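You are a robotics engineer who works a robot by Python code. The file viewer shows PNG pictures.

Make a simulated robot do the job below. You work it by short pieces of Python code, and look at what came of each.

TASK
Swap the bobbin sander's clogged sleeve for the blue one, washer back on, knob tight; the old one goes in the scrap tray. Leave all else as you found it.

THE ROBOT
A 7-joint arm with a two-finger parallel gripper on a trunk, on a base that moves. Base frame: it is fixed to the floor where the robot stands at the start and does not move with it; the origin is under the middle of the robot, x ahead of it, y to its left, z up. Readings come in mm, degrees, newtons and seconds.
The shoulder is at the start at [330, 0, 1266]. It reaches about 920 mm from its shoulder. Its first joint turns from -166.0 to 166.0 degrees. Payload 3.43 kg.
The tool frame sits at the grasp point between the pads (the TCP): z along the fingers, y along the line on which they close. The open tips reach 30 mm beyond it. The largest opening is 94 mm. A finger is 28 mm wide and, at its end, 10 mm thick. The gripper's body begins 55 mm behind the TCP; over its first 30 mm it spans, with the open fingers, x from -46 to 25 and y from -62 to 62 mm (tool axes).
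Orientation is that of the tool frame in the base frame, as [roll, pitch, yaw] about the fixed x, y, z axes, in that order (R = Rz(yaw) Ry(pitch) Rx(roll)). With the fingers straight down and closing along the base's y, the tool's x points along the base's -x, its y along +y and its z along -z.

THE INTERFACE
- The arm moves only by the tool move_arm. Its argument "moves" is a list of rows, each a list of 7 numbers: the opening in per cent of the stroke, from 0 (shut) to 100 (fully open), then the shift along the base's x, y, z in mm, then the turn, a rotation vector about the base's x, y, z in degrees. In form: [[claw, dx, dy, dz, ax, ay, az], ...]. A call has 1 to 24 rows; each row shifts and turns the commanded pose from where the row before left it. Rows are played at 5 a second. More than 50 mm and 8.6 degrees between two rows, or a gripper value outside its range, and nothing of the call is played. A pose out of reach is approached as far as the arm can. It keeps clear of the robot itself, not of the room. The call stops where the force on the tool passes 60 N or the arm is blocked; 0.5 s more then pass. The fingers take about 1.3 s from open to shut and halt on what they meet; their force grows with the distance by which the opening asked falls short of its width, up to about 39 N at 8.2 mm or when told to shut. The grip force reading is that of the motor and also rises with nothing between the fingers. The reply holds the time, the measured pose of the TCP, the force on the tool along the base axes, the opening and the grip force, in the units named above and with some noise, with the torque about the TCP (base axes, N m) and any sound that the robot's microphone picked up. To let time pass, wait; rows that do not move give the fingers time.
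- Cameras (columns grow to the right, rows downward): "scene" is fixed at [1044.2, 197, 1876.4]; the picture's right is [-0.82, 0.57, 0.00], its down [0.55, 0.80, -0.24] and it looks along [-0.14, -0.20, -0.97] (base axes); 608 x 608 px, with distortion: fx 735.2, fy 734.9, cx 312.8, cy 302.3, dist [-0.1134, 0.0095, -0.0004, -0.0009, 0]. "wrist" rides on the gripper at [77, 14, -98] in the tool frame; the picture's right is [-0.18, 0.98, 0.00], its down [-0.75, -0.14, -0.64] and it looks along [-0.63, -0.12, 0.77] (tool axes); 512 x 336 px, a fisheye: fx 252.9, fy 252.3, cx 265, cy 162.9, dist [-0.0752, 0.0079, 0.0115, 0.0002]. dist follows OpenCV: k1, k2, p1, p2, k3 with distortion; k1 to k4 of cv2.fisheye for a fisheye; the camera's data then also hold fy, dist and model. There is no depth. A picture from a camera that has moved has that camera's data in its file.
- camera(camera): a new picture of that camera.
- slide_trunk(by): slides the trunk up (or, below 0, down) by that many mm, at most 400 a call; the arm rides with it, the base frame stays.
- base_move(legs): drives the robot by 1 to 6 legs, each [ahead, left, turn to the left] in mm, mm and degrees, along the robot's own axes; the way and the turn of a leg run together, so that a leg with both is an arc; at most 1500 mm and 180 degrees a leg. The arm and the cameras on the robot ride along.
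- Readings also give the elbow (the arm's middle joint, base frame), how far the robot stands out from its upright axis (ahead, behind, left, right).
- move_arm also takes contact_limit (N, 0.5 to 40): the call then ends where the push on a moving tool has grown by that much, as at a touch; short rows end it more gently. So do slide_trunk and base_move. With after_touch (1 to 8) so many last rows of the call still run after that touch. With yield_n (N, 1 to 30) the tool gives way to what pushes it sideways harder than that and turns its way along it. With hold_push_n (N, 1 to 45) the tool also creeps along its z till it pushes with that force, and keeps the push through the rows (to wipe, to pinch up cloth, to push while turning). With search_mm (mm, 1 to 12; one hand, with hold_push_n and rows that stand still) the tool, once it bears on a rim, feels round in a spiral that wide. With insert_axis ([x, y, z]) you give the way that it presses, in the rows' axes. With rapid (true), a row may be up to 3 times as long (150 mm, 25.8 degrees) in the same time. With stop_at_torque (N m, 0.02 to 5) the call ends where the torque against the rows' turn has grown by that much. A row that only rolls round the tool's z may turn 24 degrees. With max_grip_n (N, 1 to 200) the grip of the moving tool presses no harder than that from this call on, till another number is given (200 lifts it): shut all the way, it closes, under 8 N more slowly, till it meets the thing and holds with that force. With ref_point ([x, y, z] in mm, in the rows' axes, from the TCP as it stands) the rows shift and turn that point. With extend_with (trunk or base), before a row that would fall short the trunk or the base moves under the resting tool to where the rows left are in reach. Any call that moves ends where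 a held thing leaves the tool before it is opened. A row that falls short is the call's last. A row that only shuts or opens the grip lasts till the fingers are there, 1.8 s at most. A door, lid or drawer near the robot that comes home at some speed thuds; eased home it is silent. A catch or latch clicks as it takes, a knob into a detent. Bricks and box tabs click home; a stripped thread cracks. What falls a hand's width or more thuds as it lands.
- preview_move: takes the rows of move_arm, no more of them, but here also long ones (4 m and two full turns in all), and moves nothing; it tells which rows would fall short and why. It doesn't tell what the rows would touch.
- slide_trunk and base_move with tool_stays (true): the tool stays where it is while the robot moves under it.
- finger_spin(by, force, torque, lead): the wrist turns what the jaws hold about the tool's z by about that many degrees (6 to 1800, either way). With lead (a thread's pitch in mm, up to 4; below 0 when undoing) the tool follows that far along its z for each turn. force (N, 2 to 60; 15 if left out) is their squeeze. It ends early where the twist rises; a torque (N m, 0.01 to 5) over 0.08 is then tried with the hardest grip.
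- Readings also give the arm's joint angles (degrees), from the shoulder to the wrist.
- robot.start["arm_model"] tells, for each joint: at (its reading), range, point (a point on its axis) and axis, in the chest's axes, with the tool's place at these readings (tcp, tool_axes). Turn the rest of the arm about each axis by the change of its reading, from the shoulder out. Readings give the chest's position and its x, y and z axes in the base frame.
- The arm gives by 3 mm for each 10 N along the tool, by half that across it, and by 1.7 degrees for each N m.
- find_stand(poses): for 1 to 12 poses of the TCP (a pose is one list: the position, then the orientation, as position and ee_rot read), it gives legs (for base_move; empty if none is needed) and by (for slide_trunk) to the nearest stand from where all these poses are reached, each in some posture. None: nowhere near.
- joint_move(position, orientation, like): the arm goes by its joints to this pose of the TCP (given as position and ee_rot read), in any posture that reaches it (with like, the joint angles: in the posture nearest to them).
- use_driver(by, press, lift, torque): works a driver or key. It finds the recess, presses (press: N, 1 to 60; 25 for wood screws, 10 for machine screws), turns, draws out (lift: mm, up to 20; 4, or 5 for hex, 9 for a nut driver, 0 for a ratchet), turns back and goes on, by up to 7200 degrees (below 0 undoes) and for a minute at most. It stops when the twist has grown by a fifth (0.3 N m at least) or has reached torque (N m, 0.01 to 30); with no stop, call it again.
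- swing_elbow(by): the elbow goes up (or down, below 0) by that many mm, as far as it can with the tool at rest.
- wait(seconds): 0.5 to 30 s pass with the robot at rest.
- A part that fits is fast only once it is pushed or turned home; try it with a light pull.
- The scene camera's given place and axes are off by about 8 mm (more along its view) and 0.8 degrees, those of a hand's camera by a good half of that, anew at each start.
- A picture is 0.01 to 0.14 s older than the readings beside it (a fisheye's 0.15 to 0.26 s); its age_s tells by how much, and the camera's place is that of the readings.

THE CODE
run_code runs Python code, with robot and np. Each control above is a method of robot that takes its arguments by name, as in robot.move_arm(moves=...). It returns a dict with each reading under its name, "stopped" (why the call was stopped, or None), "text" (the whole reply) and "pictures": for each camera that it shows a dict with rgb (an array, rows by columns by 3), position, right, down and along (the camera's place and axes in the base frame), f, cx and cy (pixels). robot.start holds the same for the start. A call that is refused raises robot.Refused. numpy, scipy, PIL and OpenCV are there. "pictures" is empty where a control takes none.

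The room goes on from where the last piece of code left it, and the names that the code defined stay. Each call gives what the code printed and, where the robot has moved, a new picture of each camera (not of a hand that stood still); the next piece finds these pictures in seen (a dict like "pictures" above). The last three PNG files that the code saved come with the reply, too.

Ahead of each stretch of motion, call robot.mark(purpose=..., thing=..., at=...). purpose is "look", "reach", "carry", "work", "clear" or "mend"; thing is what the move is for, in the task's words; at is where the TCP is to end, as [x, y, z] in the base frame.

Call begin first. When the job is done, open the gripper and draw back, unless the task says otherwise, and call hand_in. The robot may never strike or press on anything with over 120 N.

Request:
begin()

```text
The code runs in /workdir/runs/start0.
t: 0.0
position: [450.1, 307.7, 1097.1]
ee_rot: [-179.9, 0.0, 180.0]
contact_force: [-0.6, 0.3, 0.2]
torque: [-0.01, 0.01, 0.0]
width: 94.2
finger_force: 0.1
joint angles: [-125.6, 72.5, 71.2, 125.0, -85.6, -115.2, 4.5]
elbow: [153.0, 310.3, 1166.3]
trunk travel left (down, up): [-461.0, 149.0]
robot x, y, heading: [2.9, 1.7, 0.0]
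stands out: [555.0, 450.0, 413.0, 290.0]
chest position: [330.0, 0.1, 1266.6]
chest axes: [[1.0, 0.0, -0.0001], [0.0, 1.0, -0.0001], [0.0001, 0.0001, 1.0]]
at 0 s; pictures: scene, wrist
```

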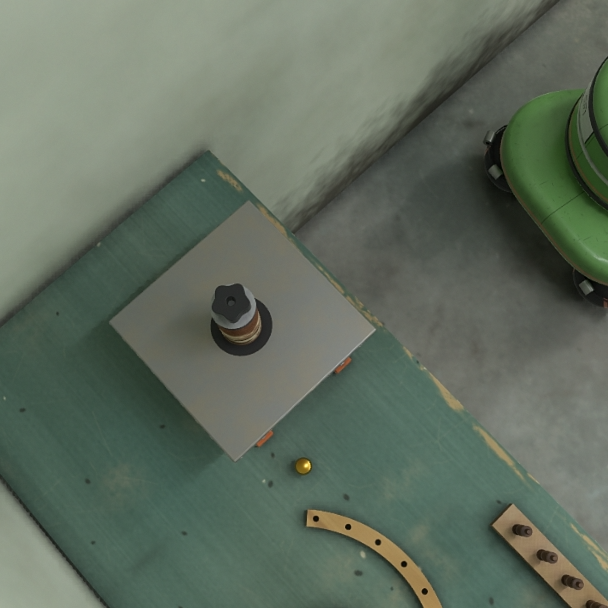

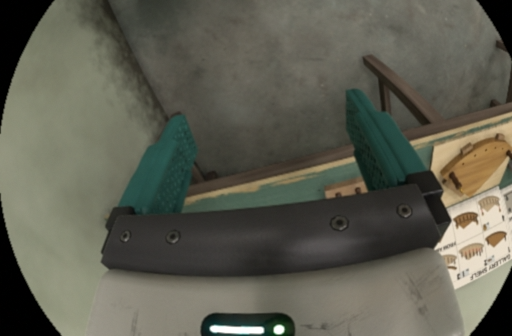

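```python
import cv2
from PIL import Image
s=robot.start
for k,v in s.items():
    if k!='pictures': print(k, v)
for c,p in s['pictures'].items():
    print(c,{k:v for k,v in p.items() if k!='rgb'})
Image.fromarray(s['pictures']['scene']['rgb']).resize((1216,1216),Image.LANCZOS).save('a.png')
Image.fromarray(s['pictures']['wrist']['rgb']).resize((1280,840),Image.LANCZOS).save('b.png')
print([m for m in dir(robot) if not m.startswith('_')])
```

```text
stopped None
text t: 0.0
position: [450.1, 307.7, 1097.1]
ee_rot: [-179.9, 0.0, 180.0]
contact_force: [-0.6, 0.3, 0.2]
torque: [-0.01, 0.01, 0.0]
width: 94.2
finger_force: 0.1
joint angles: [-125.6, 72.5, 71.2, 125.0, -85.6, -115.2, 4.5]
elbow: [153.0, 310.3, 1166.3]
trunk travel left (down, up): [-461.0, 149.0]
robot x, y, heading: [2.9, 1.7, 0.0]
stands out: [555.0, 450.0, 413.0, 290.0]
chest position: [330.0, 0.1, 1266.6]
chest axes: [[1.0, 0.0, -0.0001], [0.0, 1.0, -0.0001], [0.0001, 0.0001, 1.0]]
t 0.0
position [450.1, 307.7, 1097.1]
ee_rot [-179.9, 0.0, 180.0]
contact_force [-0.6, 0.3, 0.2]
torque [-0.01, 0.01, 0.0]
width 94.2
finger_force 0.1
joint angles [-125.6, 72.5, 71.2, 125.0, -85.6, -115.2, 4.5]
elbow [153.0, 310.3, 1166.3]
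trunk travel left (down, up) [-461.0, 149.0]
robot x, y, heading [2.9, 1.7, 0.0]
stands out [555.0, 450.0, 413.0, 290.0]
chest position [330.0, 0.1, 1266.6]
chest axes [[1.0, 0.0, -0.0001], [0.0, 1.0, -0.0001], [0.0001, 0.0001, 1.0]]
arm_model {'at': [-125.59, 72.46, 71.15, 125.02, -85.55, -115.17, 4.51], 'range': [[-164.0, 164.0], [-66.0, 124.0], [-147.0, 147.0], [2.0, 147.0], [-164.0, 164.0], [-115.0, 115.0], [-172.0, 172.0]], 'point': [[-0.1, -0.2, 100.2], [-0.1, -0.2, 0.2], [-61.9, 86.1, -33.3], [-179.2, 311.1, -100.0], [-85.9, 356.0, -57.8], [121.0, 307.5, 37.3], [121.0, 307.5, -32.7]], 'axis': [[0.0001, 0.0001, -1.0], [0.8132, 0.582, 0.0001], [-0.555, 0.7754, -0.3013], [0.4288, -0.0437, -0.9024], [0.9023, 0.071, 0.4253], [0.0786, -0.9969, -0.0003], [0.0, 0.0003, -1.0]], 'slides': [False, False, False, False, False, False, False], 'tcp': [121.0, 307.5, -167.7], 'tool_axes': [[-1.0, 0.0, 0.0], [0.0, 1.0, 0.0003], [0.0, 0.0003, -1.0]]}
scene {'position': array([1044.2,  197. , 1876.4]), 'right': array([-0.8226,  0.5686,  0.    ]), 'down': array([ 0.552 ,  0.7986, -0.2399]), 'along': array([-0.1364, -0.1973, -0.9708]), 'f': 735.2, 'cx': 312.8, 'cy': 302.3, 'fy': 734.9, 'dist': array([-0.1134,  0.0095, -0.0004, -0.0009,  0.    ]), 'model': 'radial', 'age_s': 0.116}
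wrist {'position': array([ 374.8,  323.1, 1194.3]), 'right': array([ 1.828e-01,  9.831e-01, -7.000e-04]), 'down': array([ 0.7537, -0.1397,  0.6423]), 'along': array([ 0.6313, -0.118 , -0.7665]), 'f': 252.9, 'cx': 265.0, 'cy': 162.9, 'fy': 252.3, 'dist': array([-0.0752,  0.0079,  0.0115,  0.0002]), 'model': 'fisheye', 'age_s': 0.236}
['Refused', 'start']
at 0 s; pictures: a.png, b.png
```

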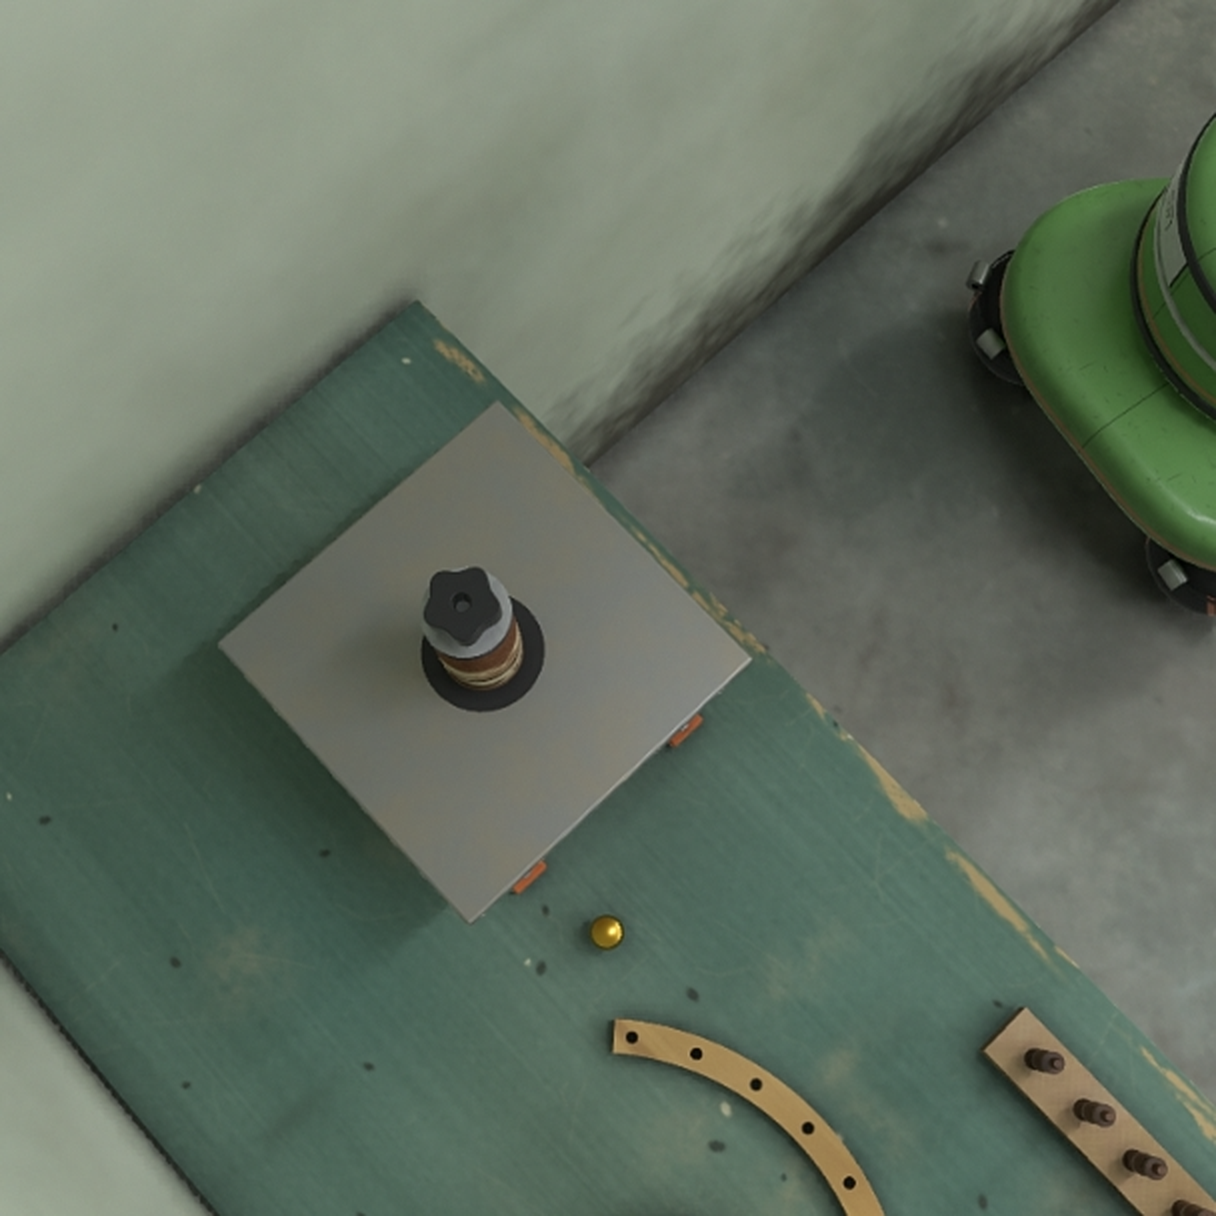

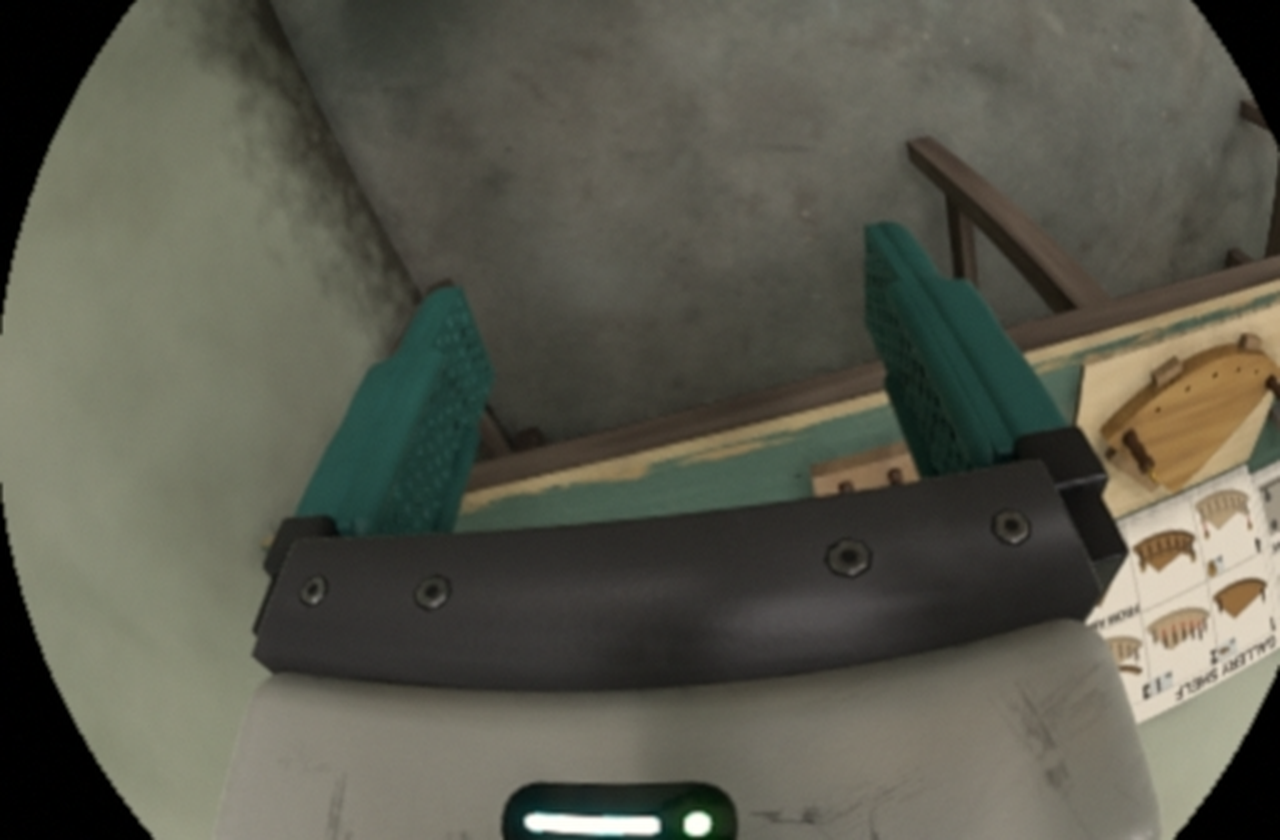

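```python
from scipy.spatial.transform import Rotation as Rot
np.set_printoptions(precision=1,suppress=True)
def KD(p):
    return np.array([[p['f'],0,p['cx']],[0,p['fy'],p['cy']],[0,0,1.]]),np.array(p['dist'],float)
def CR(p): return np.array([p['right'],p['down'],p['along']],float).T
def ray(p,u,v):
    K,D=KD(p); pt=np.array([[[u,v]]],float)
    if p['model']=='fisheye':
        x=(u-p['cx'])/p['f']; y=(v-p['cy'])/p['fy']; td=np.hypot(x,y); t=td
        for i in range(30):
            f=t*(1+D[0]*t**2+D[1]*t**4+D[2]*t**6+D[3]*t**8)-td
            df=1+3*D[0]*t**2+5*D[1]*t**4+7*D[2]*t**6+9*D[3]*t**8
            t-=f/df
        d=np.array([np.sin(t)*x/max(td,1e-9),np.sin(t)*y/max(td,1e-9),np.cos(t)])
    else:
        n=cv2.undistortPoints(pt,K,D)[0,0]; d=np.array([n[0],n[1],1.])
    d=CR(p)@d
    return np.array(p['position'],float),d/np.linalg.norm(d)
def onz(p,u,v,z):
    o,d=ray(p,u,v); return o+d*(z-o[2])/d[2]
def proj(p,P):
    P=np.atleast_2d(np.array(P,float)); K,D=KD(p)
    Q=(P-np.array(p['position']))@CR(p)
    if p['model']=='fisheye':
        r=np.hypot(Q[:,0],Q[:,1]); t=np.arctan2(r,Q[:,2]); td=t*(1+D[0]*t**2+D[1]*t**4+D[2]*t**6+D[3]*t**8)
        return np.c_[p['cx']+p['f']*td*Q[:,0]/np.maximum(r,1e-9),p['cy']+p['fy']*td*Q[:,1]/np.maximum(r,1e-9)]
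    return cv2.projectPoints(Q,np.zeros(3),np.zeros(3),K,D)[0][:,0]
def tri(obs):
    A=np.zeros((3,3));b=np.zeros(3)
    for p,u,v in obs:
        o,d=ray(p,u,v); M=np.eye(3)-np.outer(d,d); A+=M;b+=M@o
    X=np.linalg.solve(A,b)
    return X,[float(np.linalg.norm(np.cross(X-ray(p,u,v)[0],ray(p,u,v)[1]))) for p,u,v in obs]
def crop(p,x0,y0,x1,y1,sc,name,gain=1.0):
    im=p['rgb'][y0:y1,x0:x1].astype(float)*gain
    Image.fromarray(np.clip(im,0,255).astype(np.uint8)).resize((int((x1-x0)*sc),int((y1-y0)*sc)),Image.BICUBIC).save(name)
S0=s['pictures']['scene']; W0=s['pictures']['wrist']
for z in (700,750,800,850,900):
    print(z,'bench corner',onz(S0,208,150,z),'edge',onz(S0,600,547,z),'far',onz(S0,0,476,z),onz(S0,105,607,z),'wall',onz(S0,0,327,z))
    print('   wrist edge',onz(W0,190,197,z),onz(W0,350,157,z),onz(W0,505,114,z))
print(tri([(S0,511.5,504),(W0,325,186)]))
print('wall floor',onz(S0,297,231,0),onz(S0,556,0,0), onz(W0,110,0,0),onz(W0,167,116,0))
for z in (900,950,1000,1050,1100):
    print(z,[onz(S0,u,v,z) for u,v in [(249.5,200.5),(375.5,329.5),(235.5,460.5),(109.5,322.5),(241.5,326),(230.5,301)]])
crop(S0,190,270,290,370,10,'a.png',1.4)
```

```text
700 bench corner [ 873.6 -372.2  700. ] edge [733.  540.1 700. ] far [1452.7  -90.8  700. ] [1415.6  173.4  700. ] wall [1332.2 -303.7  700. ]
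   wrist edge [873.2  -0.9 700. ] [802.6 469.7 700. ] [ 716.8 1090.1  700. ]
750 bench corner [ 880.8 -348.   750. ] edge [746.2 525.5 750. ] far [1435.3  -78.5  750. ] [1399.8  174.4  750. ] wall [1320.  -282.4  750. ]
   wrist edge [822.8  31.9 750. ] [759.4 454.9 750. ] [ 682.2 1012.5  750. ]
800 bench corner [ 888.1 -323.8  800. ] edge [759.4 510.9 800. ] far [1418.   -66.3  800. ] [1384.   175.4  800. ] wall [1307.8 -261.1  800. ]
   wrist edge [772.4  64.7 800. ] [716.1 440.1 800. ] [647.6 935.  800. ]
850 bench corner [ 895.3 -299.6  850. ] edge [772.7 496.3 850. ] far [1400.6  -54.1  850. ] [1368.2  176.4  850. ] wall [1295.5 -239.9  850. ]
   wrist edge [722.   97.4 850. ] [672.8 425.2 850. ] [613.  857.4 850. ]
900 bench corner [ 902.6 -275.4  900. ] edge [785.9 481.8 900. ] far [1383.2  -41.8  900. ] [1352.4  177.4  900. ] wall [1283.3 -218.6  900. ]
   wrist edge [671.6 130.2 900. ] [629.5 410.4 900. ] [578.4 779.8 900. ]
(array([822.2, 389.7, 771.5]), [1.6038743808208593, 1.6038743808208404])
wall floor [ 702.9 -371.5    0. ] [-366.  -542.3    0. ] [ 129.6 -447.2    0. ] [ 911.8 -347.2    0. ]
900 [array([ 896.2, -175.1,  900. ]), array([858.6,  78.2, 900. ]), array([1111.3,  116.4,  900. ]), array([1152.3, -136.3,  900. ]), array([1005.6,  -29.2,  900. ]), array([998.7, -67.1, 900. ])]
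950 [array([ 903.8, -156.1,  950. ]), array([868.1,  84.3, 950. ]), array([1107.8,  120.6,  950. ]), array([1146.8, -119.2,  950. ]), array([1007.5,  -17.6,  950. ]), array([1001.1,  -53.5,  950. ])]
1000 [array([ 911.4, -137. , 1000. ]), array([ 877.6,   90.4, 1000. ]), array([1104.4,  124.7, 1000. ]), array([1141.3, -102.2, 1000. ]), array([1009.5,   -6. , 1000. ]), array([1003.4,  -40. , 1000. ])]
1050 [array([ 919., -118., 1050.]), array([ 887.1,   96.5, 1050. ]), array([1101. ,  128.8, 1050. ]), array([1135.7,  -85.1, 1050. ]), array([1011.5,    5.5, 1050. ]), array([1005.7,  -26.5, 1050. ])]
1100 [array([ 926.5,  -98.9, 1100. ]), array([ 896.6,  102.6, 1100. ]), array([1097.5,  132.9, 1100. ]), array([1130.2,  -68. , 1100. ]), array([1013.5,   17.1, 1100. ]), array([1008.,  -13., 1100.])]
at 0 s; pictures: a.png
```

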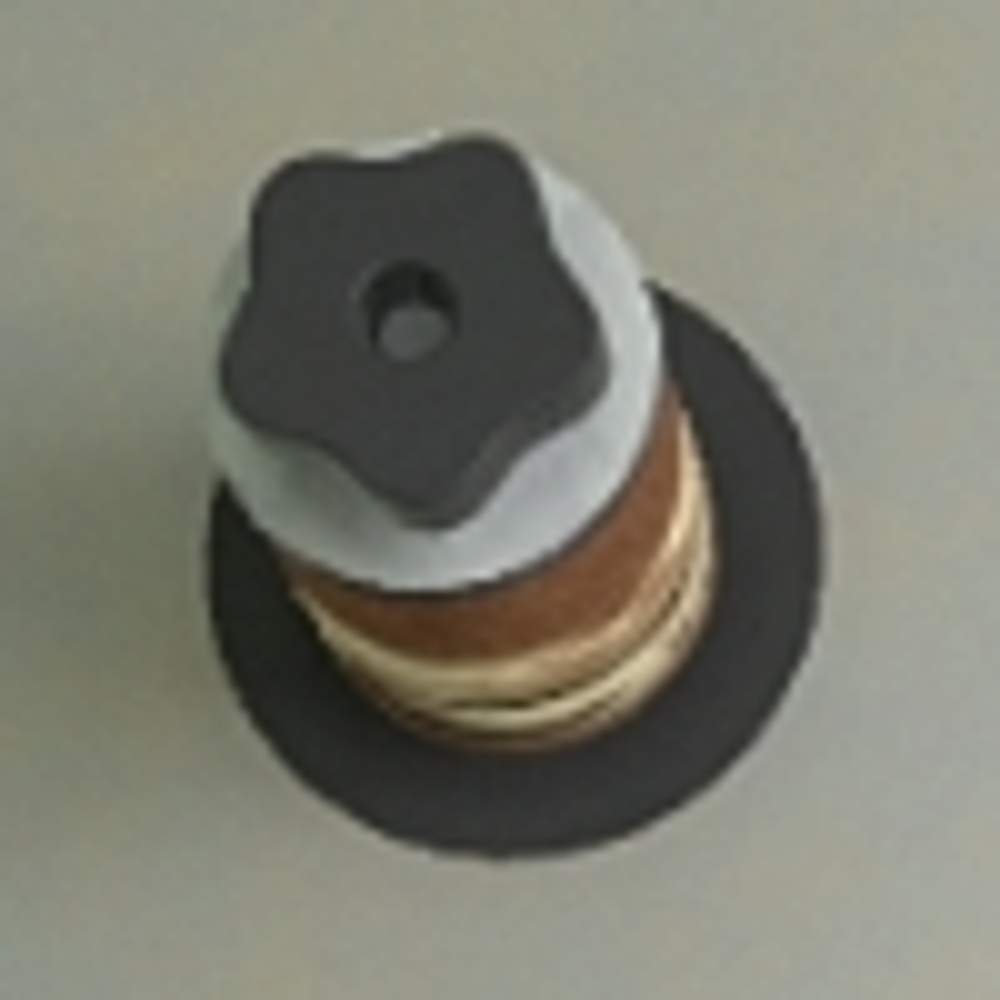

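```python
last=dict(s)
def Rm(rpy): return Rot.from_euler('xyz',rpy,degrees=True)
def rpy(R): return [float(a) for a in R.as_euler('xyz',degrees=True)]
RD=Rm([180,0,180])
def Rz(a): return Rot.from_euler('z',a,degrees=True)
def Ry(a): return Rot.from_euler('y',a,degrees=True)
def Rx(a): return Rot.from_euler('x',a,degrees=True)
def show(r,keys=('t','position','ee_rot','contact_force','torque','width','finger_force','joint angles','elbow','stopped')):
    print({k:r.get(k) for k in keys})
def upd(r,full=False):
    global last
    last=r
    if full: print(r['text'])
    else: show(r)
    return r
def rows_to(pos,R=None,claw=100,step=40,astep=7.5,frm=None,ease=True,nmin=1):
    p0,R0=(np.array(last['position']),Rm(last['ee_rot'])) if frm is None else frm
    d=np.array(pos,float)-p0
    rv=np.zeros(3) if R is None else (R*R0.inv()).as_rotvec(degrees=True)
    n=max(nmin,int(np.ceil(max(np.linalg.norm(d)/step,np.linalg.norm(rv)/astep))))
    w=np.ones(n)
    if ease and n>=3: w=np.r_[0.5,np.ones(n-1),0.5]
    w=w/w.sum()
    return [[float(claw)]+[float(x) for x in d*k]+[float(x) for x in rv*k] for k in w]
Rl=Rz(9)*Ry(-40)*RD
print(Rl.as_matrix())
rows=rows_to([600,300,1230],Rl)
print(robot.preview_move(moves=rows)['text'])
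print(onz(S0,501,160,250),onz(S0,575,270,250),onz(S0,485,150,80))
for z in (1030,1200):
    print(robot.find_stand(poses=[[1007,-20,z,180,0,189]])['text'])
```

```text
[[-0.8 -0.2  0.6]
 [-0.1  1.   0.1]
 [-0.6  0.  -0.8]]
every row is in reach
[ 238.2 -166.4  250. ] [266.4 151.5 250. ] [ 171.7 -251.7   80. ]
legs: [[150.0, 0.0, 0.0]]
by: 0.0
legs: [[150.0, 0.0, 0.0]]
by: 0.0
at 0 s; pictures: scene, wrist
```

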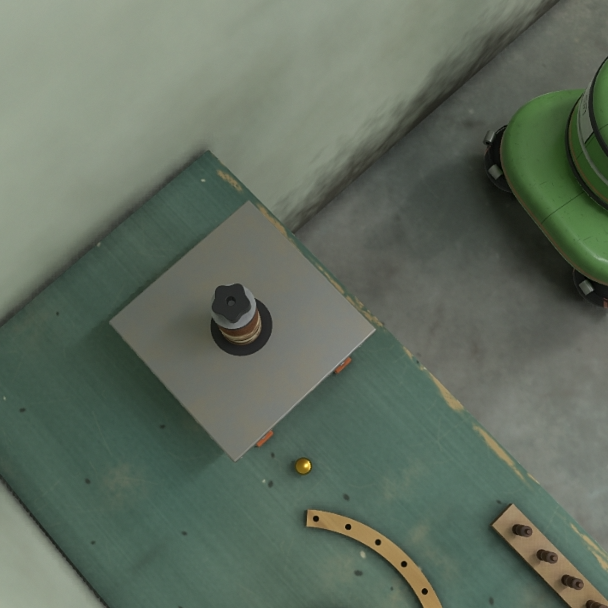

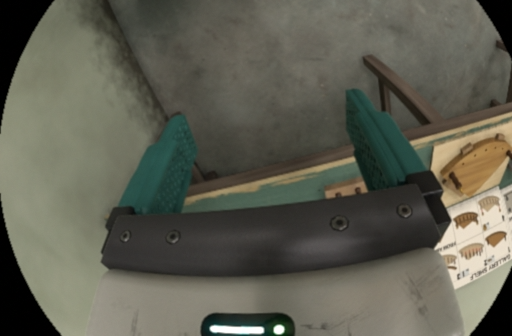

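```python
robot.mark(purpose='look',thing='blue sleeve and scrap tray',at=[600,300,1230])
r=upd(robot.move_arm(moves=rows),True)
def cam(c='wrist'): return robot.camera(camera=c)['pictures'][c]
def big(p,name,sc=2.5,rot=True,gain=1.0):
    im=np.clip(p['rgb'].astype(float)*gain,0,255).astype(np.uint8)
    I=Image.fromarray(im).resize((int(im.shape[1]*sc),int(im.shape[0]*sc)),Image.BICUBIC)
    if rot: I=I.rotate(180)
    I.save(name)
W1=cam(); big(W1,'a.png',3)
```

```text
t: 1.9
position: [601.2, 300.9, 1231.4]
ee_rot: [179.9, 39.7, -170.9]
contact_force: [-0.1, -0.6, 0.2]
torque: [0.02, -0.01, 0.05]
width: 94.2
finger_force: 0.1
joint angles: [-116.2, 79.9, 58.2, 124.2, -89.0, -83.5, -14.6]
elbow: [193.6, 343.9, 1217.6]
joints allow a turn about the tool's z of: [180.0, -160.0]
trunk travel left (down, up): [-461.0, 149.0]
robot x, y, heading: [2.9, 1.7, 0.0]
stands out: [640.0, 450.0, 423.0, 290.0]
chest position: [330.0, 0.1, 1267.1]
chest axes: [[1.0, 0.0, -0.0001], [0.0, 1.0, -0.0001], [0.0001, 0.0001, 1.0]]
at 2 s; pictures: scene, wrist, a.png
```

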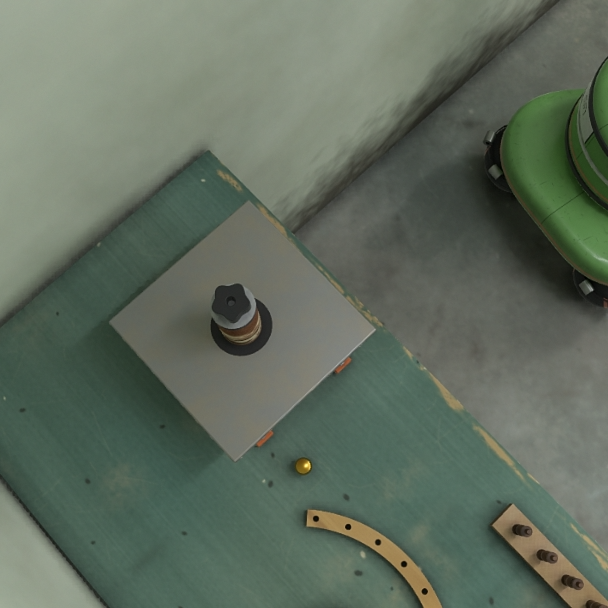

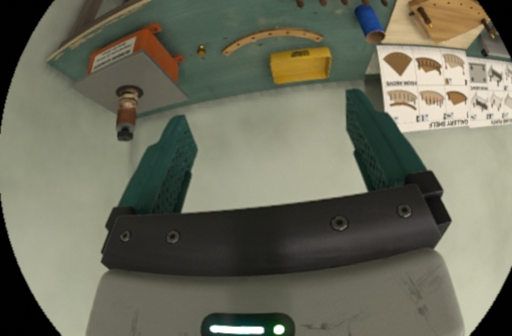

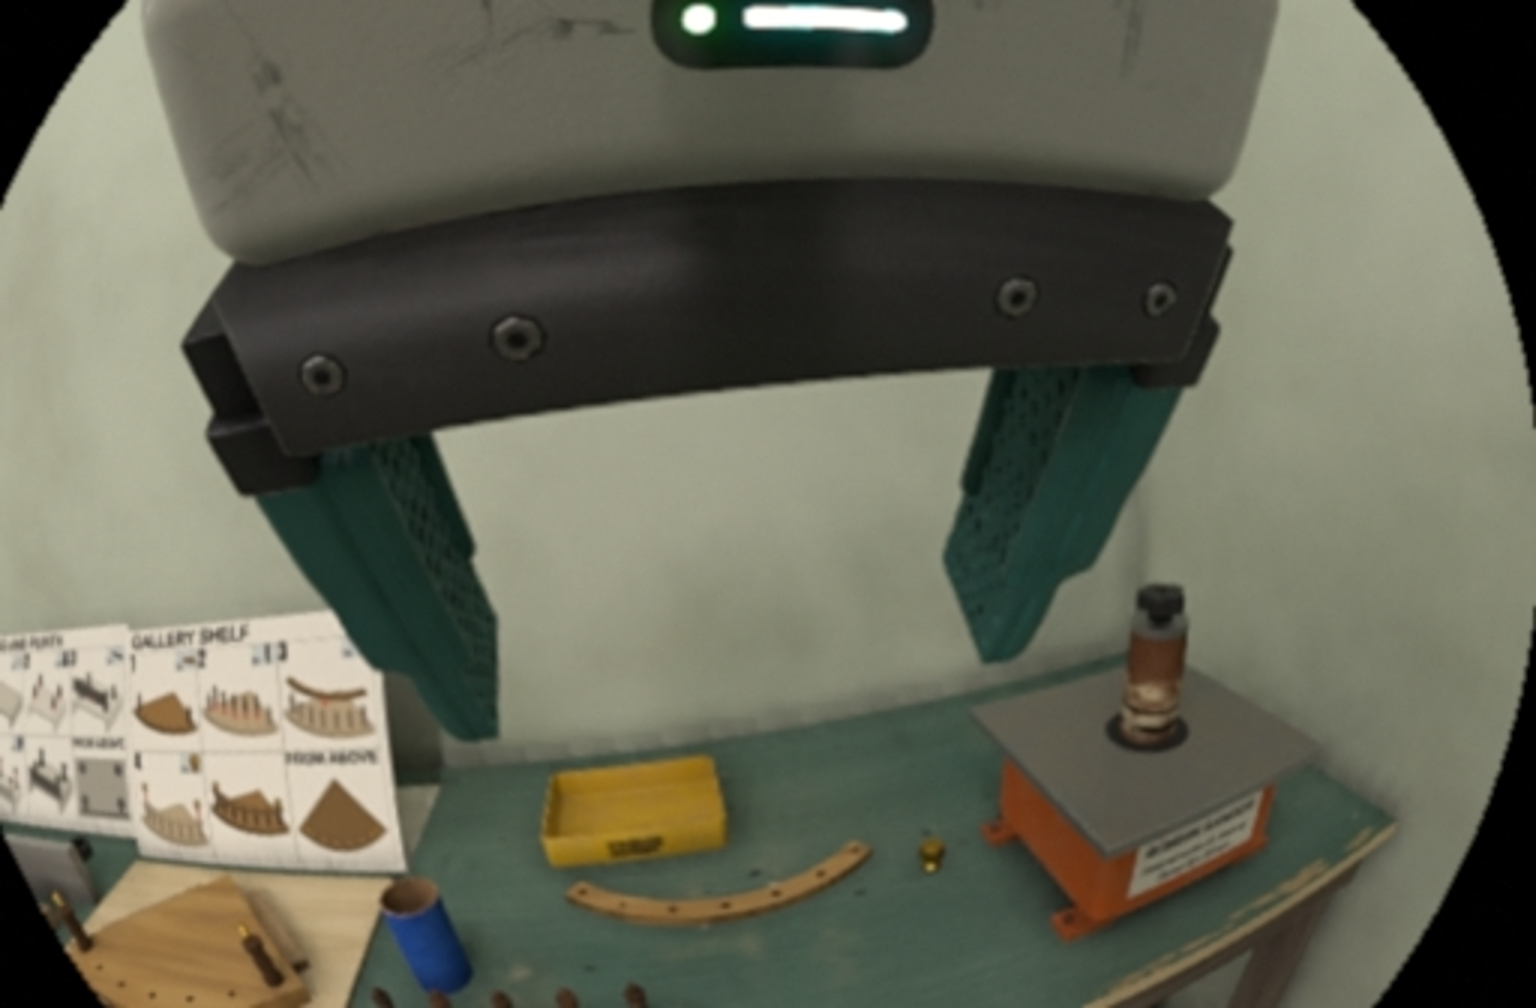

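```python
def avgcam(c='wrist',n=6):
    ps=[cam(c) for i in range(n)]
    p=dict(ps[-1]); p['rgb']=np.mean([q['rgb'].astype(float) for q in ps],0)
    for k in ('position','right','down','along'): p[k]=np.mean([q[k] for q in ps],0)
    return p
W1=avgcam()
def cropg(p,x0,y0,x1,y1,sc,name,gain=1.0,grid=10,pts=None,lines=None):
    im=np.clip(p['rgb'][y0:y1,x0:x1].astype(float)*gain,0,255).astype(np.uint8)
    I=cv2.resize(im,None,fx=sc,fy=sc,interpolation=cv2.INTER_CUBIC)
    T=lambda q:(int(round((q[0]-x0+.5)*sc)),int(round((q[1]-y0+.5)*sc)))
    if grid:
        for x in range((x0//grid+1)*grid,x1,grid):
            X=T((x,0))[0]; cv2.line(I,(X,0),(X,8),(255,255,0),1); cv2.putText(I,str(x),(X-12,20),0,0.38,(255,255,0),1)
        for y in range((y0//grid+1)*grid,y1,grid):
            Y=T((0,y))[1]; cv2.line(I,(0,Y),(8,Y),(255,255,0),1); cv2.putText(I,str(y),(10,Y+4),0,0.38,(255,255,0),1)
    if pts is not None:
        for q in pts: cv2.circle(I,T(q),1,(255,0,255),-1)
    Image.fromarray(I).save(name)
cropg(W1,60,10,200,150,8,'a.png',1.3)
cropg(W1,260,0,400,100,8,'b.png',1.3)
Image.fromarray(np.clip(W1['rgb'][25:85,80:150]*1.4,0,255).astype(np.uint8)).resize((980,840),Image.LANCZOS).rotate(150).save('c.png')
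```

```text
at 2 s; pictures: a.png, b.png, c.png
```

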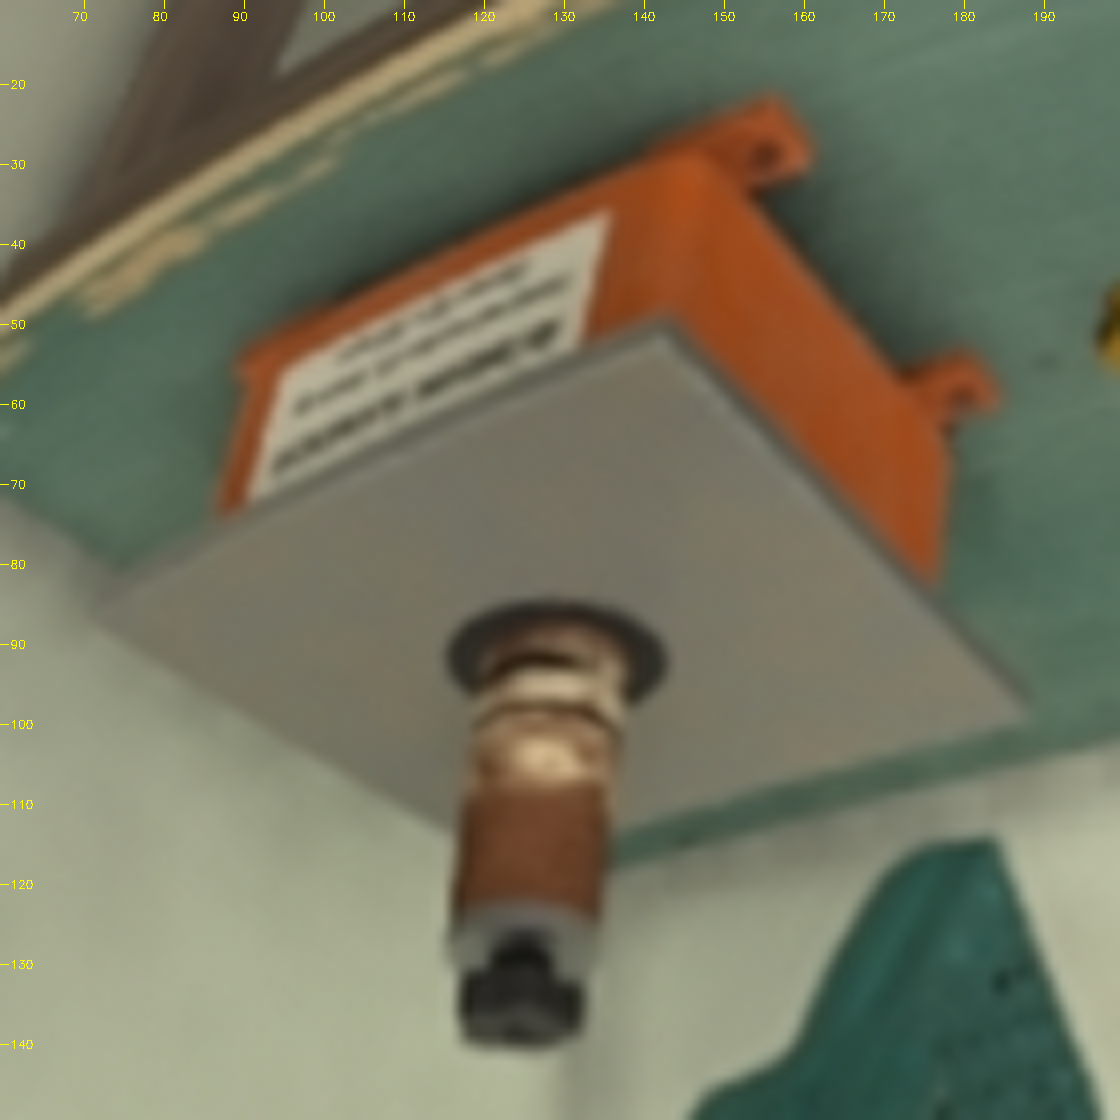

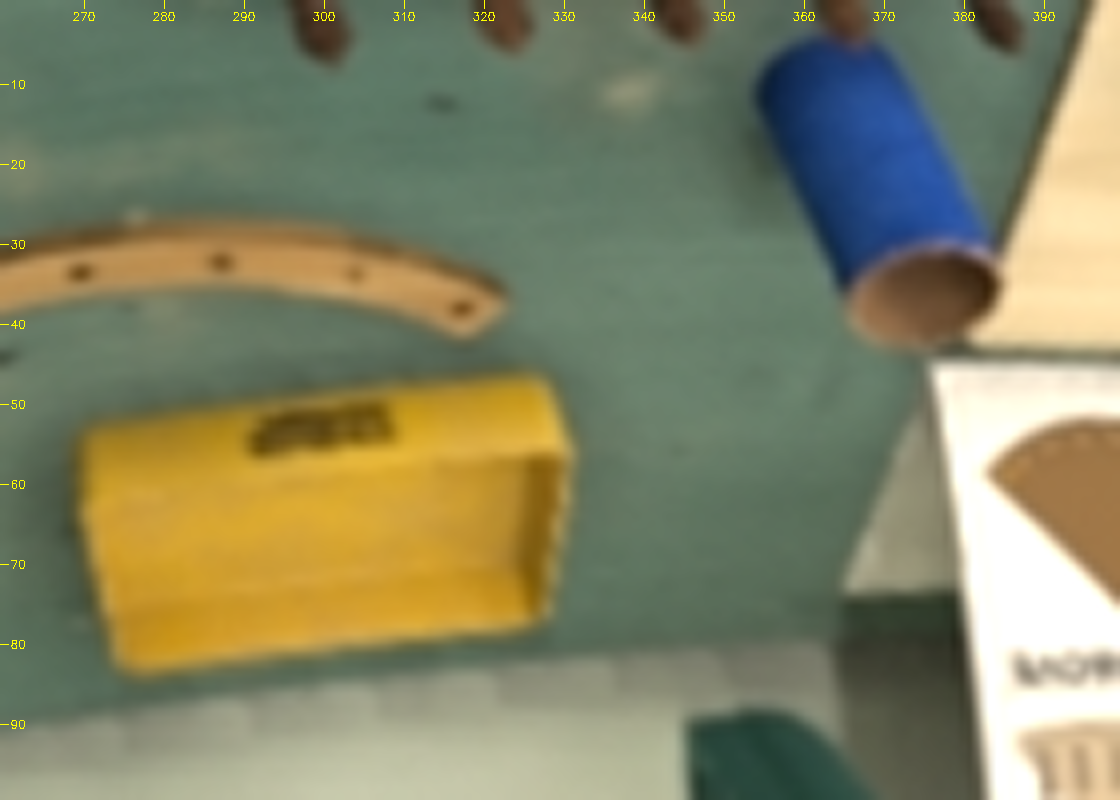

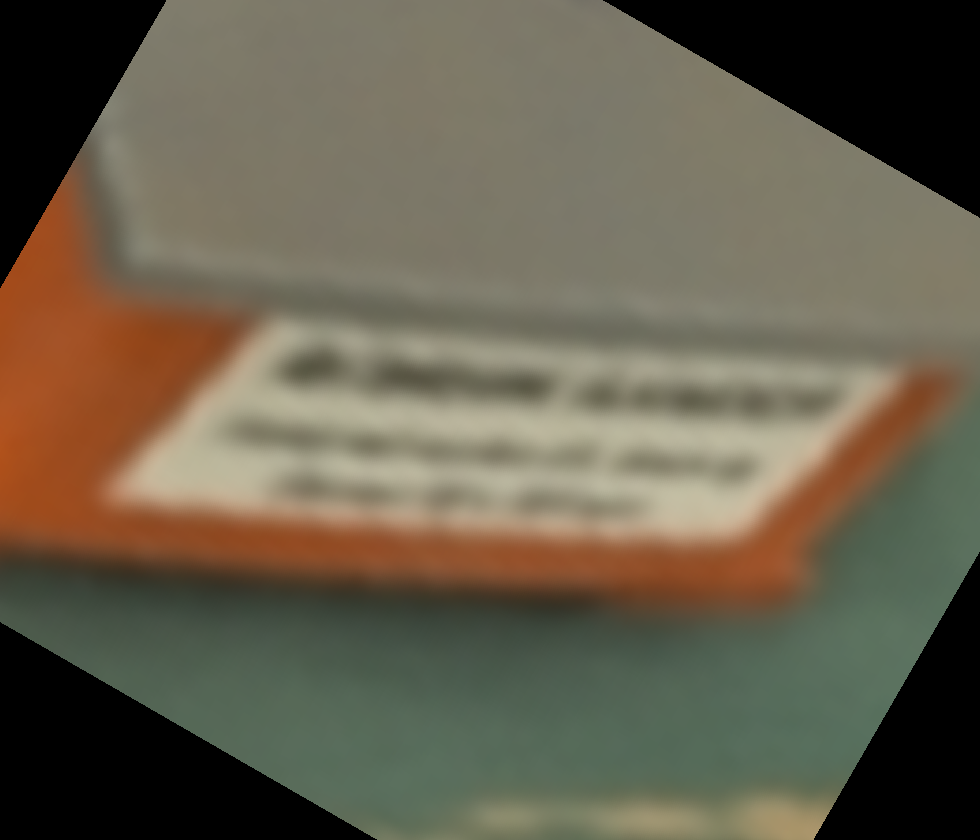

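```python
S1=avgcam('scene')
pairs={'tabFL':((375.5,329.5),(142,51.5)),'tabBL':((235.5,460.5),(188,99.3)),'tabFR':((249.5,200.5),(70.5,86.3)),'ring':((241.3,325.5),(129,92)),'knobtop':((230.5,300.5),(124.5,137)),'brass':((303.5,466),(201,52)),
 'hole1':((315.7,518.5),(226.5,52.5))}
for k,(a,b) in pairs.items(): print(k,tri([(S1,*a),(W1,*b)]))
for z in (750,760,770):
    print(z,'sleeve base',onz(W1,362.5,10,z),'top',onz(W1,375,36.5,z+115),onz(W1,375,36.5,z+100))
    print('tray bottom',onz(W1,269.5,54,z),onz(W1,327.5,46.5,z),'rim',[onz(W1,u,v,z+40) for u,v in [(269.5,63),(331,55.5),(327.5,77.5),(274.5,83.5)]])
```

```text
tabFL (array([862.6,  82. , 917.6]), [1.6872183028599264, 1.687218302859955])
tabBL (array([1110. ,  121.4,  927.7]), [2.783542920997045, 2.783542920996959])
tabFR (array([ 900.3, -166.4,  917.2]), [2.418220706432311, 2.4182207064324825])
ring (array([1007.1,  -22.7,  922.9]), [2.0480535532266613, 2.0480535532267874])
knobtop (array([1006.4,  -24.8, 1050.8]), [2.1079058768827306, 2.1079058768828394])
brass (array([1042.5,  173.9,  814.6]), [3.48136715612951, 3.48136715612951])
hole1 (array([1069.5,  243.8,  810.6]), [3.414041489567824, 3.4140414895677837])
750 sleeve base [951.6 648.1 750. ] top [942.3 640.7 865. ] [960.1 654.  850. ]
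tray bottom [1186.3  382.6  750. ] [1152.7  581.8  750. ] rim [array([1184.2,  377.4,  790. ]), array([1152.6,  584.2,  790. ]), array([1309.9,  609.4,  790. ]), array([1334.7,  401.4,  790. ])]
760 sleeve base [942.2 641.2 760. ] top [930.4 631.9 875. ] [948.2 645.1 860. ]
tray bottom [1172.3  380.9  760. ] [1139.4  576.2  760. ] rim [array([1169. ,  375.7,  800. ]), array([1138.1,  578. ,  800. ]), array([1292.1,  602.7,  800. ]), array([1316.3,  399.1,  800. ])]
770 sleeve base [932.9 634.2 770. ] top [918.6 623.1 885. ] [936.4 636.3 870. ]
tray bottom [1158.3  379.2  770. ] [1126.   570.5  770. ] rim [array([1153.9,  373.9,  810. ]), array([1123.7,  571.8,  810. ]), array([1274.2,  595.9,  810. ]), array([1297.9,  396.9,  810. ])]
at 2 s; pictures: none, as the robot has not moved
```

```python
def toolcam(r,p):
    R=Rm(r['ee_rot']).as_matrix(); return R.T@(np.array(p['position'])-np.array(r['position'])),R.T@CR(p)
rr=robot.camera(camera='wrist'); print(rr['text'])
tc,Rc=toolcam(last,W1); print(tc,Rc*100)
print(toolcam(s,W0)[0])
def simcam(pos,R):
    p=dict(W1); M=R.as_matrix(); p['position']=np.array(pos)+M@tc; C=M@Rc
    p['right'],p['down'],p['along']=C.T; return p
n=np.array([np.cos(np.radians(8.8)),np.sin(np.radians(8.8)),0])
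def onplane(p,u,v,P,n):
    o,d=ray(p,u,v); return o+d*((np.array(P)-o)@n)/(d@n)
lab=[onplane(W1,u,v,np.array([1006,-23,0])-90*n,n) for u,v in [(135.5,36),(94.5,56.5),(90.5,72),(132,52.5)]]
print(lab)
for pos,tilt in [([810,-30,1040],40),([800,-30,1030],42),([790,-30,1020],45)]:
    q=simcam(pos,Rz(9)*Ry(-tilt)*RD); print(q['position'],proj(q,lab+[[1006,-23,1051]]).tolist())
poses=[[1006,-23,1060,180,0,189],[1006,-23,1180,180,0,189],[930,60,950,180,0,189],[915,620,890,180,0,189],[1190,470,910,180,0,189]]
print(robot.find_stand(poses=poses)['text'])
```

```text
taken
[ 77.3  14.7 -94.9] [[-18.5 -75.2 -63.3]
 [ 98.3 -14.1 -12. ]
 [  0.1 -64.4  76.5]]
[ 75.3  15.2 -97.2]
[array([906.7,  30. , 817. ]), array([ 930. , -120.2,  817.2]), array([ 930. , -120.5,  870.5]), array([906.7,  30.3, 872.6])]
[ 689.   -34.2 1063. ] [[290.26595829648807, -1.0496988861179943], [177.51461753592906, 24.437185814417973], [174.17794504524633, 53.72365836247121], [299.1460202557179, 28.113666513402222], [269.49820892284237, 198.63905091308519]]
[ 678.2  -34.4 1048.7] [[290.04548825850685, 3.1389211588097226], [176.80671896191956, 28.809208436952105], [174.1994177280265, 59.538024708900764], [298.94910033972474, 34.20229299877343], [269.58107585037214, 201.13119718328565]]
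[ 667.4  -34.5 1032.4] [[289.31191239427886, 4.681991684174619], [175.31308490473015, 30.77810333198994], [173.61116727184998, 62.95459317637268], [298.26385984972217, 37.680523791781724], [269.3212831639554, 200.16222775900815]]
legs: [[375.0, 225.0, 0.0]]
by: 0.0
at 2 s; pictures: scene, wrist
```

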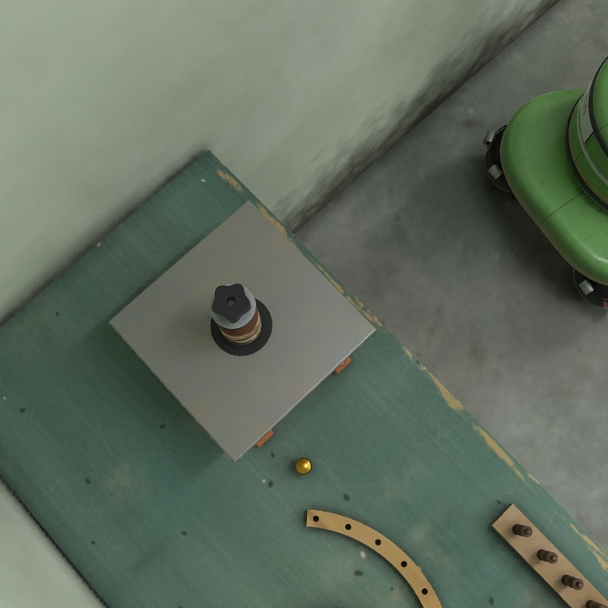

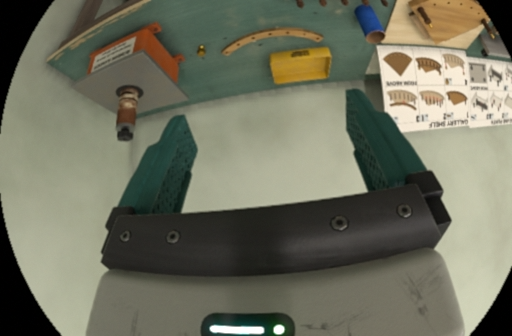

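```python
print(rr.keys())
rows=rows_to([815,-35,1035],Rz(9)*Ry(-38)*RD)
pv=robot.preview_move(moves=rows)['text']; print(pv)
if 'every row' in pv:
    robot.mark(purpose='look',thing="bobbin sander's label and knob",at=[815,-35,1035])
    r=upd(robot.move_arm(moves=rows),True)
    W2=avgcam(); r2=r; print(toolcam(r,W2)[0]); big(W2,'a.png',3)
    S2=avgcam('scene')
```

```text
dict_keys(['stopped', 'text', 'taken', 'pictures'])
would fall short: row 2, 3, 4, 5, 6, 7, 8, 9, 10, 11, 12, 13 (row 2: the arm would meet the robot's body; short by 35.0 mm and 0.0 degrees; another posture of the arm reaches the last pose; with extend_with the robot looks for a place from which the rows are in reach)
at 2 s; pictures: scene, wrist
```

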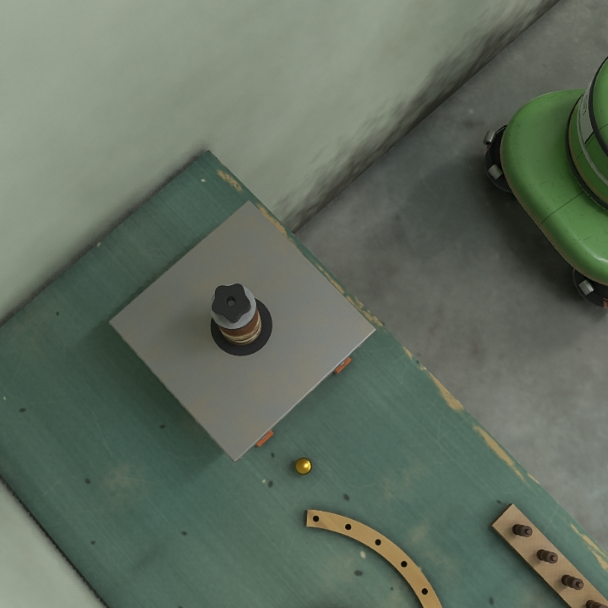

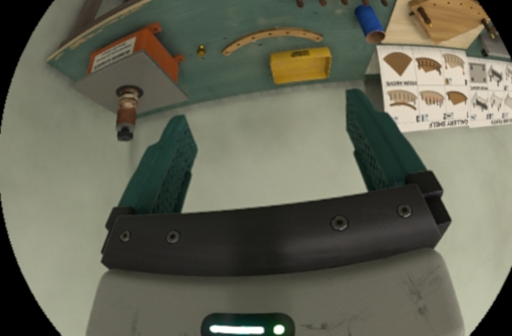

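```python
from scipy.spatial.transform import Slerp
from math import comb
def rows_curve(ctrl,R=None,claw=100,step=40,astep=7.5,frm=None,rfrac=(0,1)):
    p0,R0=(np.array(last['position']),Rm(last['ee_rot'])) if frm is None else frm
    P=np.array([p0]+[np.array(c,float) for c in ctrl]); m=len(P)-1
    t=np.linspace(0,1,400); B=sum(comb(m,i)*(t**i*(1-t)**(m-i))[:,None]*P[i] for i in range(m+1))
    L=np.r_[0,np.cumsum(np.linalg.norm(np.diff(B,axis=0),axis=1))]
    rv=np.zeros(3) if R is None else (R*R0.inv()).as_rotvec(degrees=True)
    n=int(np.ceil(max(L[-1]/step,np.linalg.norm(rv)/astep/(rfrac[1]-rfrac[0]),2)))
    w=np.r_[0.5,np.ones(n-1),0.5]; u=np.r_[0,np.cumsum(w)/w.sum()]
    Q=np.c_[[np.interp(u*L[-1],L,B[:,k]) for k in range(3)]].T
    ur=np.clip((u-rfrac[0])/(rfrac[1]-rfrac[0]),0,1)
    return [[float(claw)]+[float(x) for x in Q[i+1]-Q[i]]+[float(x) for x in rv*(ur[i+1]-ur[i])] for i in range(len(u)-1)]
for end,tilt in [([815,-35,1035],38),([830,0,1035],36),([830,40,1035],36)]:
  for mid in ([800,300,1150],[880,280,1120]):
    rows=rows_curve([mid,end],Rz(9)*Ry(-tilt)*RD)
    print(end,mid,len(rows),robot.preview_move(moves=rows)['text'])
```

```text
[815, -35, 1035] [800, 300, 1150] 14 every row is in reach
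[815, -35, 1035] [880, 280, 1120] 14 every row is in reach
[830, 0, 1035] [800, 300, 1150] 13 every row is in reach
[830, 0, 1035] [880, 280, 1120] 14 every row is in reach
[830, 40, 1035] [800, 300, 1150] 12 every row is in reach
[830, 40, 1035] [880, 280, 1120] 13 every row is in reach
at 2 s; pictures: scene, wrist
```

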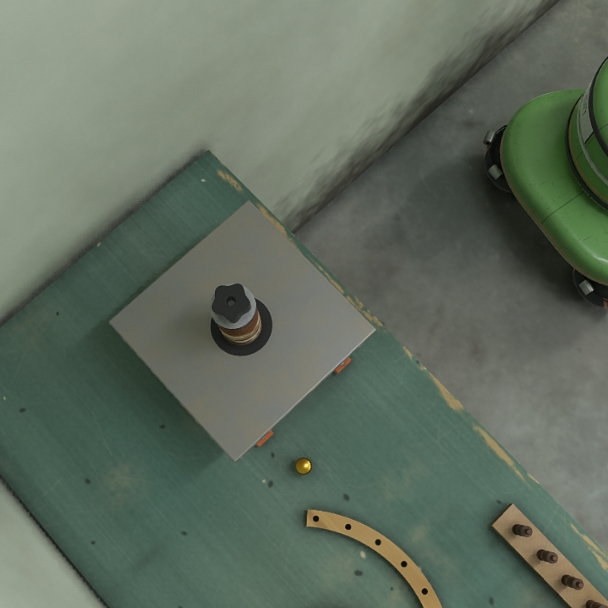

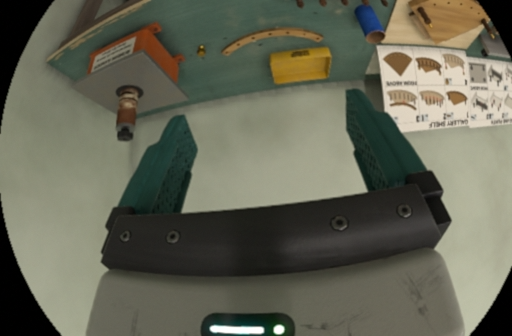

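```python
rows=rows_curve([[800,300,1150],[815,-30,1035]],Rz(9)*Ry(-38)*RD)
robot.mark(purpose='look',thing="bobbin sander's label and knob",at=[815,-30,1035])
r=upd(robot.move_arm(moves=rows),True)
W2=avgcam(); r2=r; print(toolcam(r,W2)[0]); big(W2,'a.png',3)
S2=avgcam('scene')
Image.fromarray(np.clip(W2['rgb'][0:80,160:320]*1.2,0,255).astype(np.uint8)).resize((1280,640),Image.LANCZOS).rotate(170).save('b.png')
cropg(W2,220,90,320,210,9,'c.png',1.3)
```

```text
t: 5.2
position: [815.3, -30.4, 1034.5]
ee_rot: [-179.9, 38.2, -171.1]
contact_force: [0.8, 0.4, -0.8]
torque: [-0.03, 0.01, 0.01]
width: 94.2
finger_force: 0.1
joint angles: [-52.7, 72.0, 83.1, 122.1, -41.1, -93.2, -69.5]
elbow: [574.1, 260.9, 1155.7]
joints allow a turn about the tool's z of: [40.0, -160.0]
trunk travel left (down, up): [-461.0, 149.0]
robot x, y, heading: [2.9, 1.7, 0.0]
stands out: [853.0, 450.0, 337.0, 290.0]
chest position: [330.1, -0.0, 1266.8]
chest axes: [[1.0, -0.0001, -0.0002], [0.0001, 1.0, -0.0001], [0.0002, 0.0001, 1.0]]
[ 76.3  13.6 -96.8]
at 5 s; pictures: scene, wrist, a.png, b.png, c.png
```

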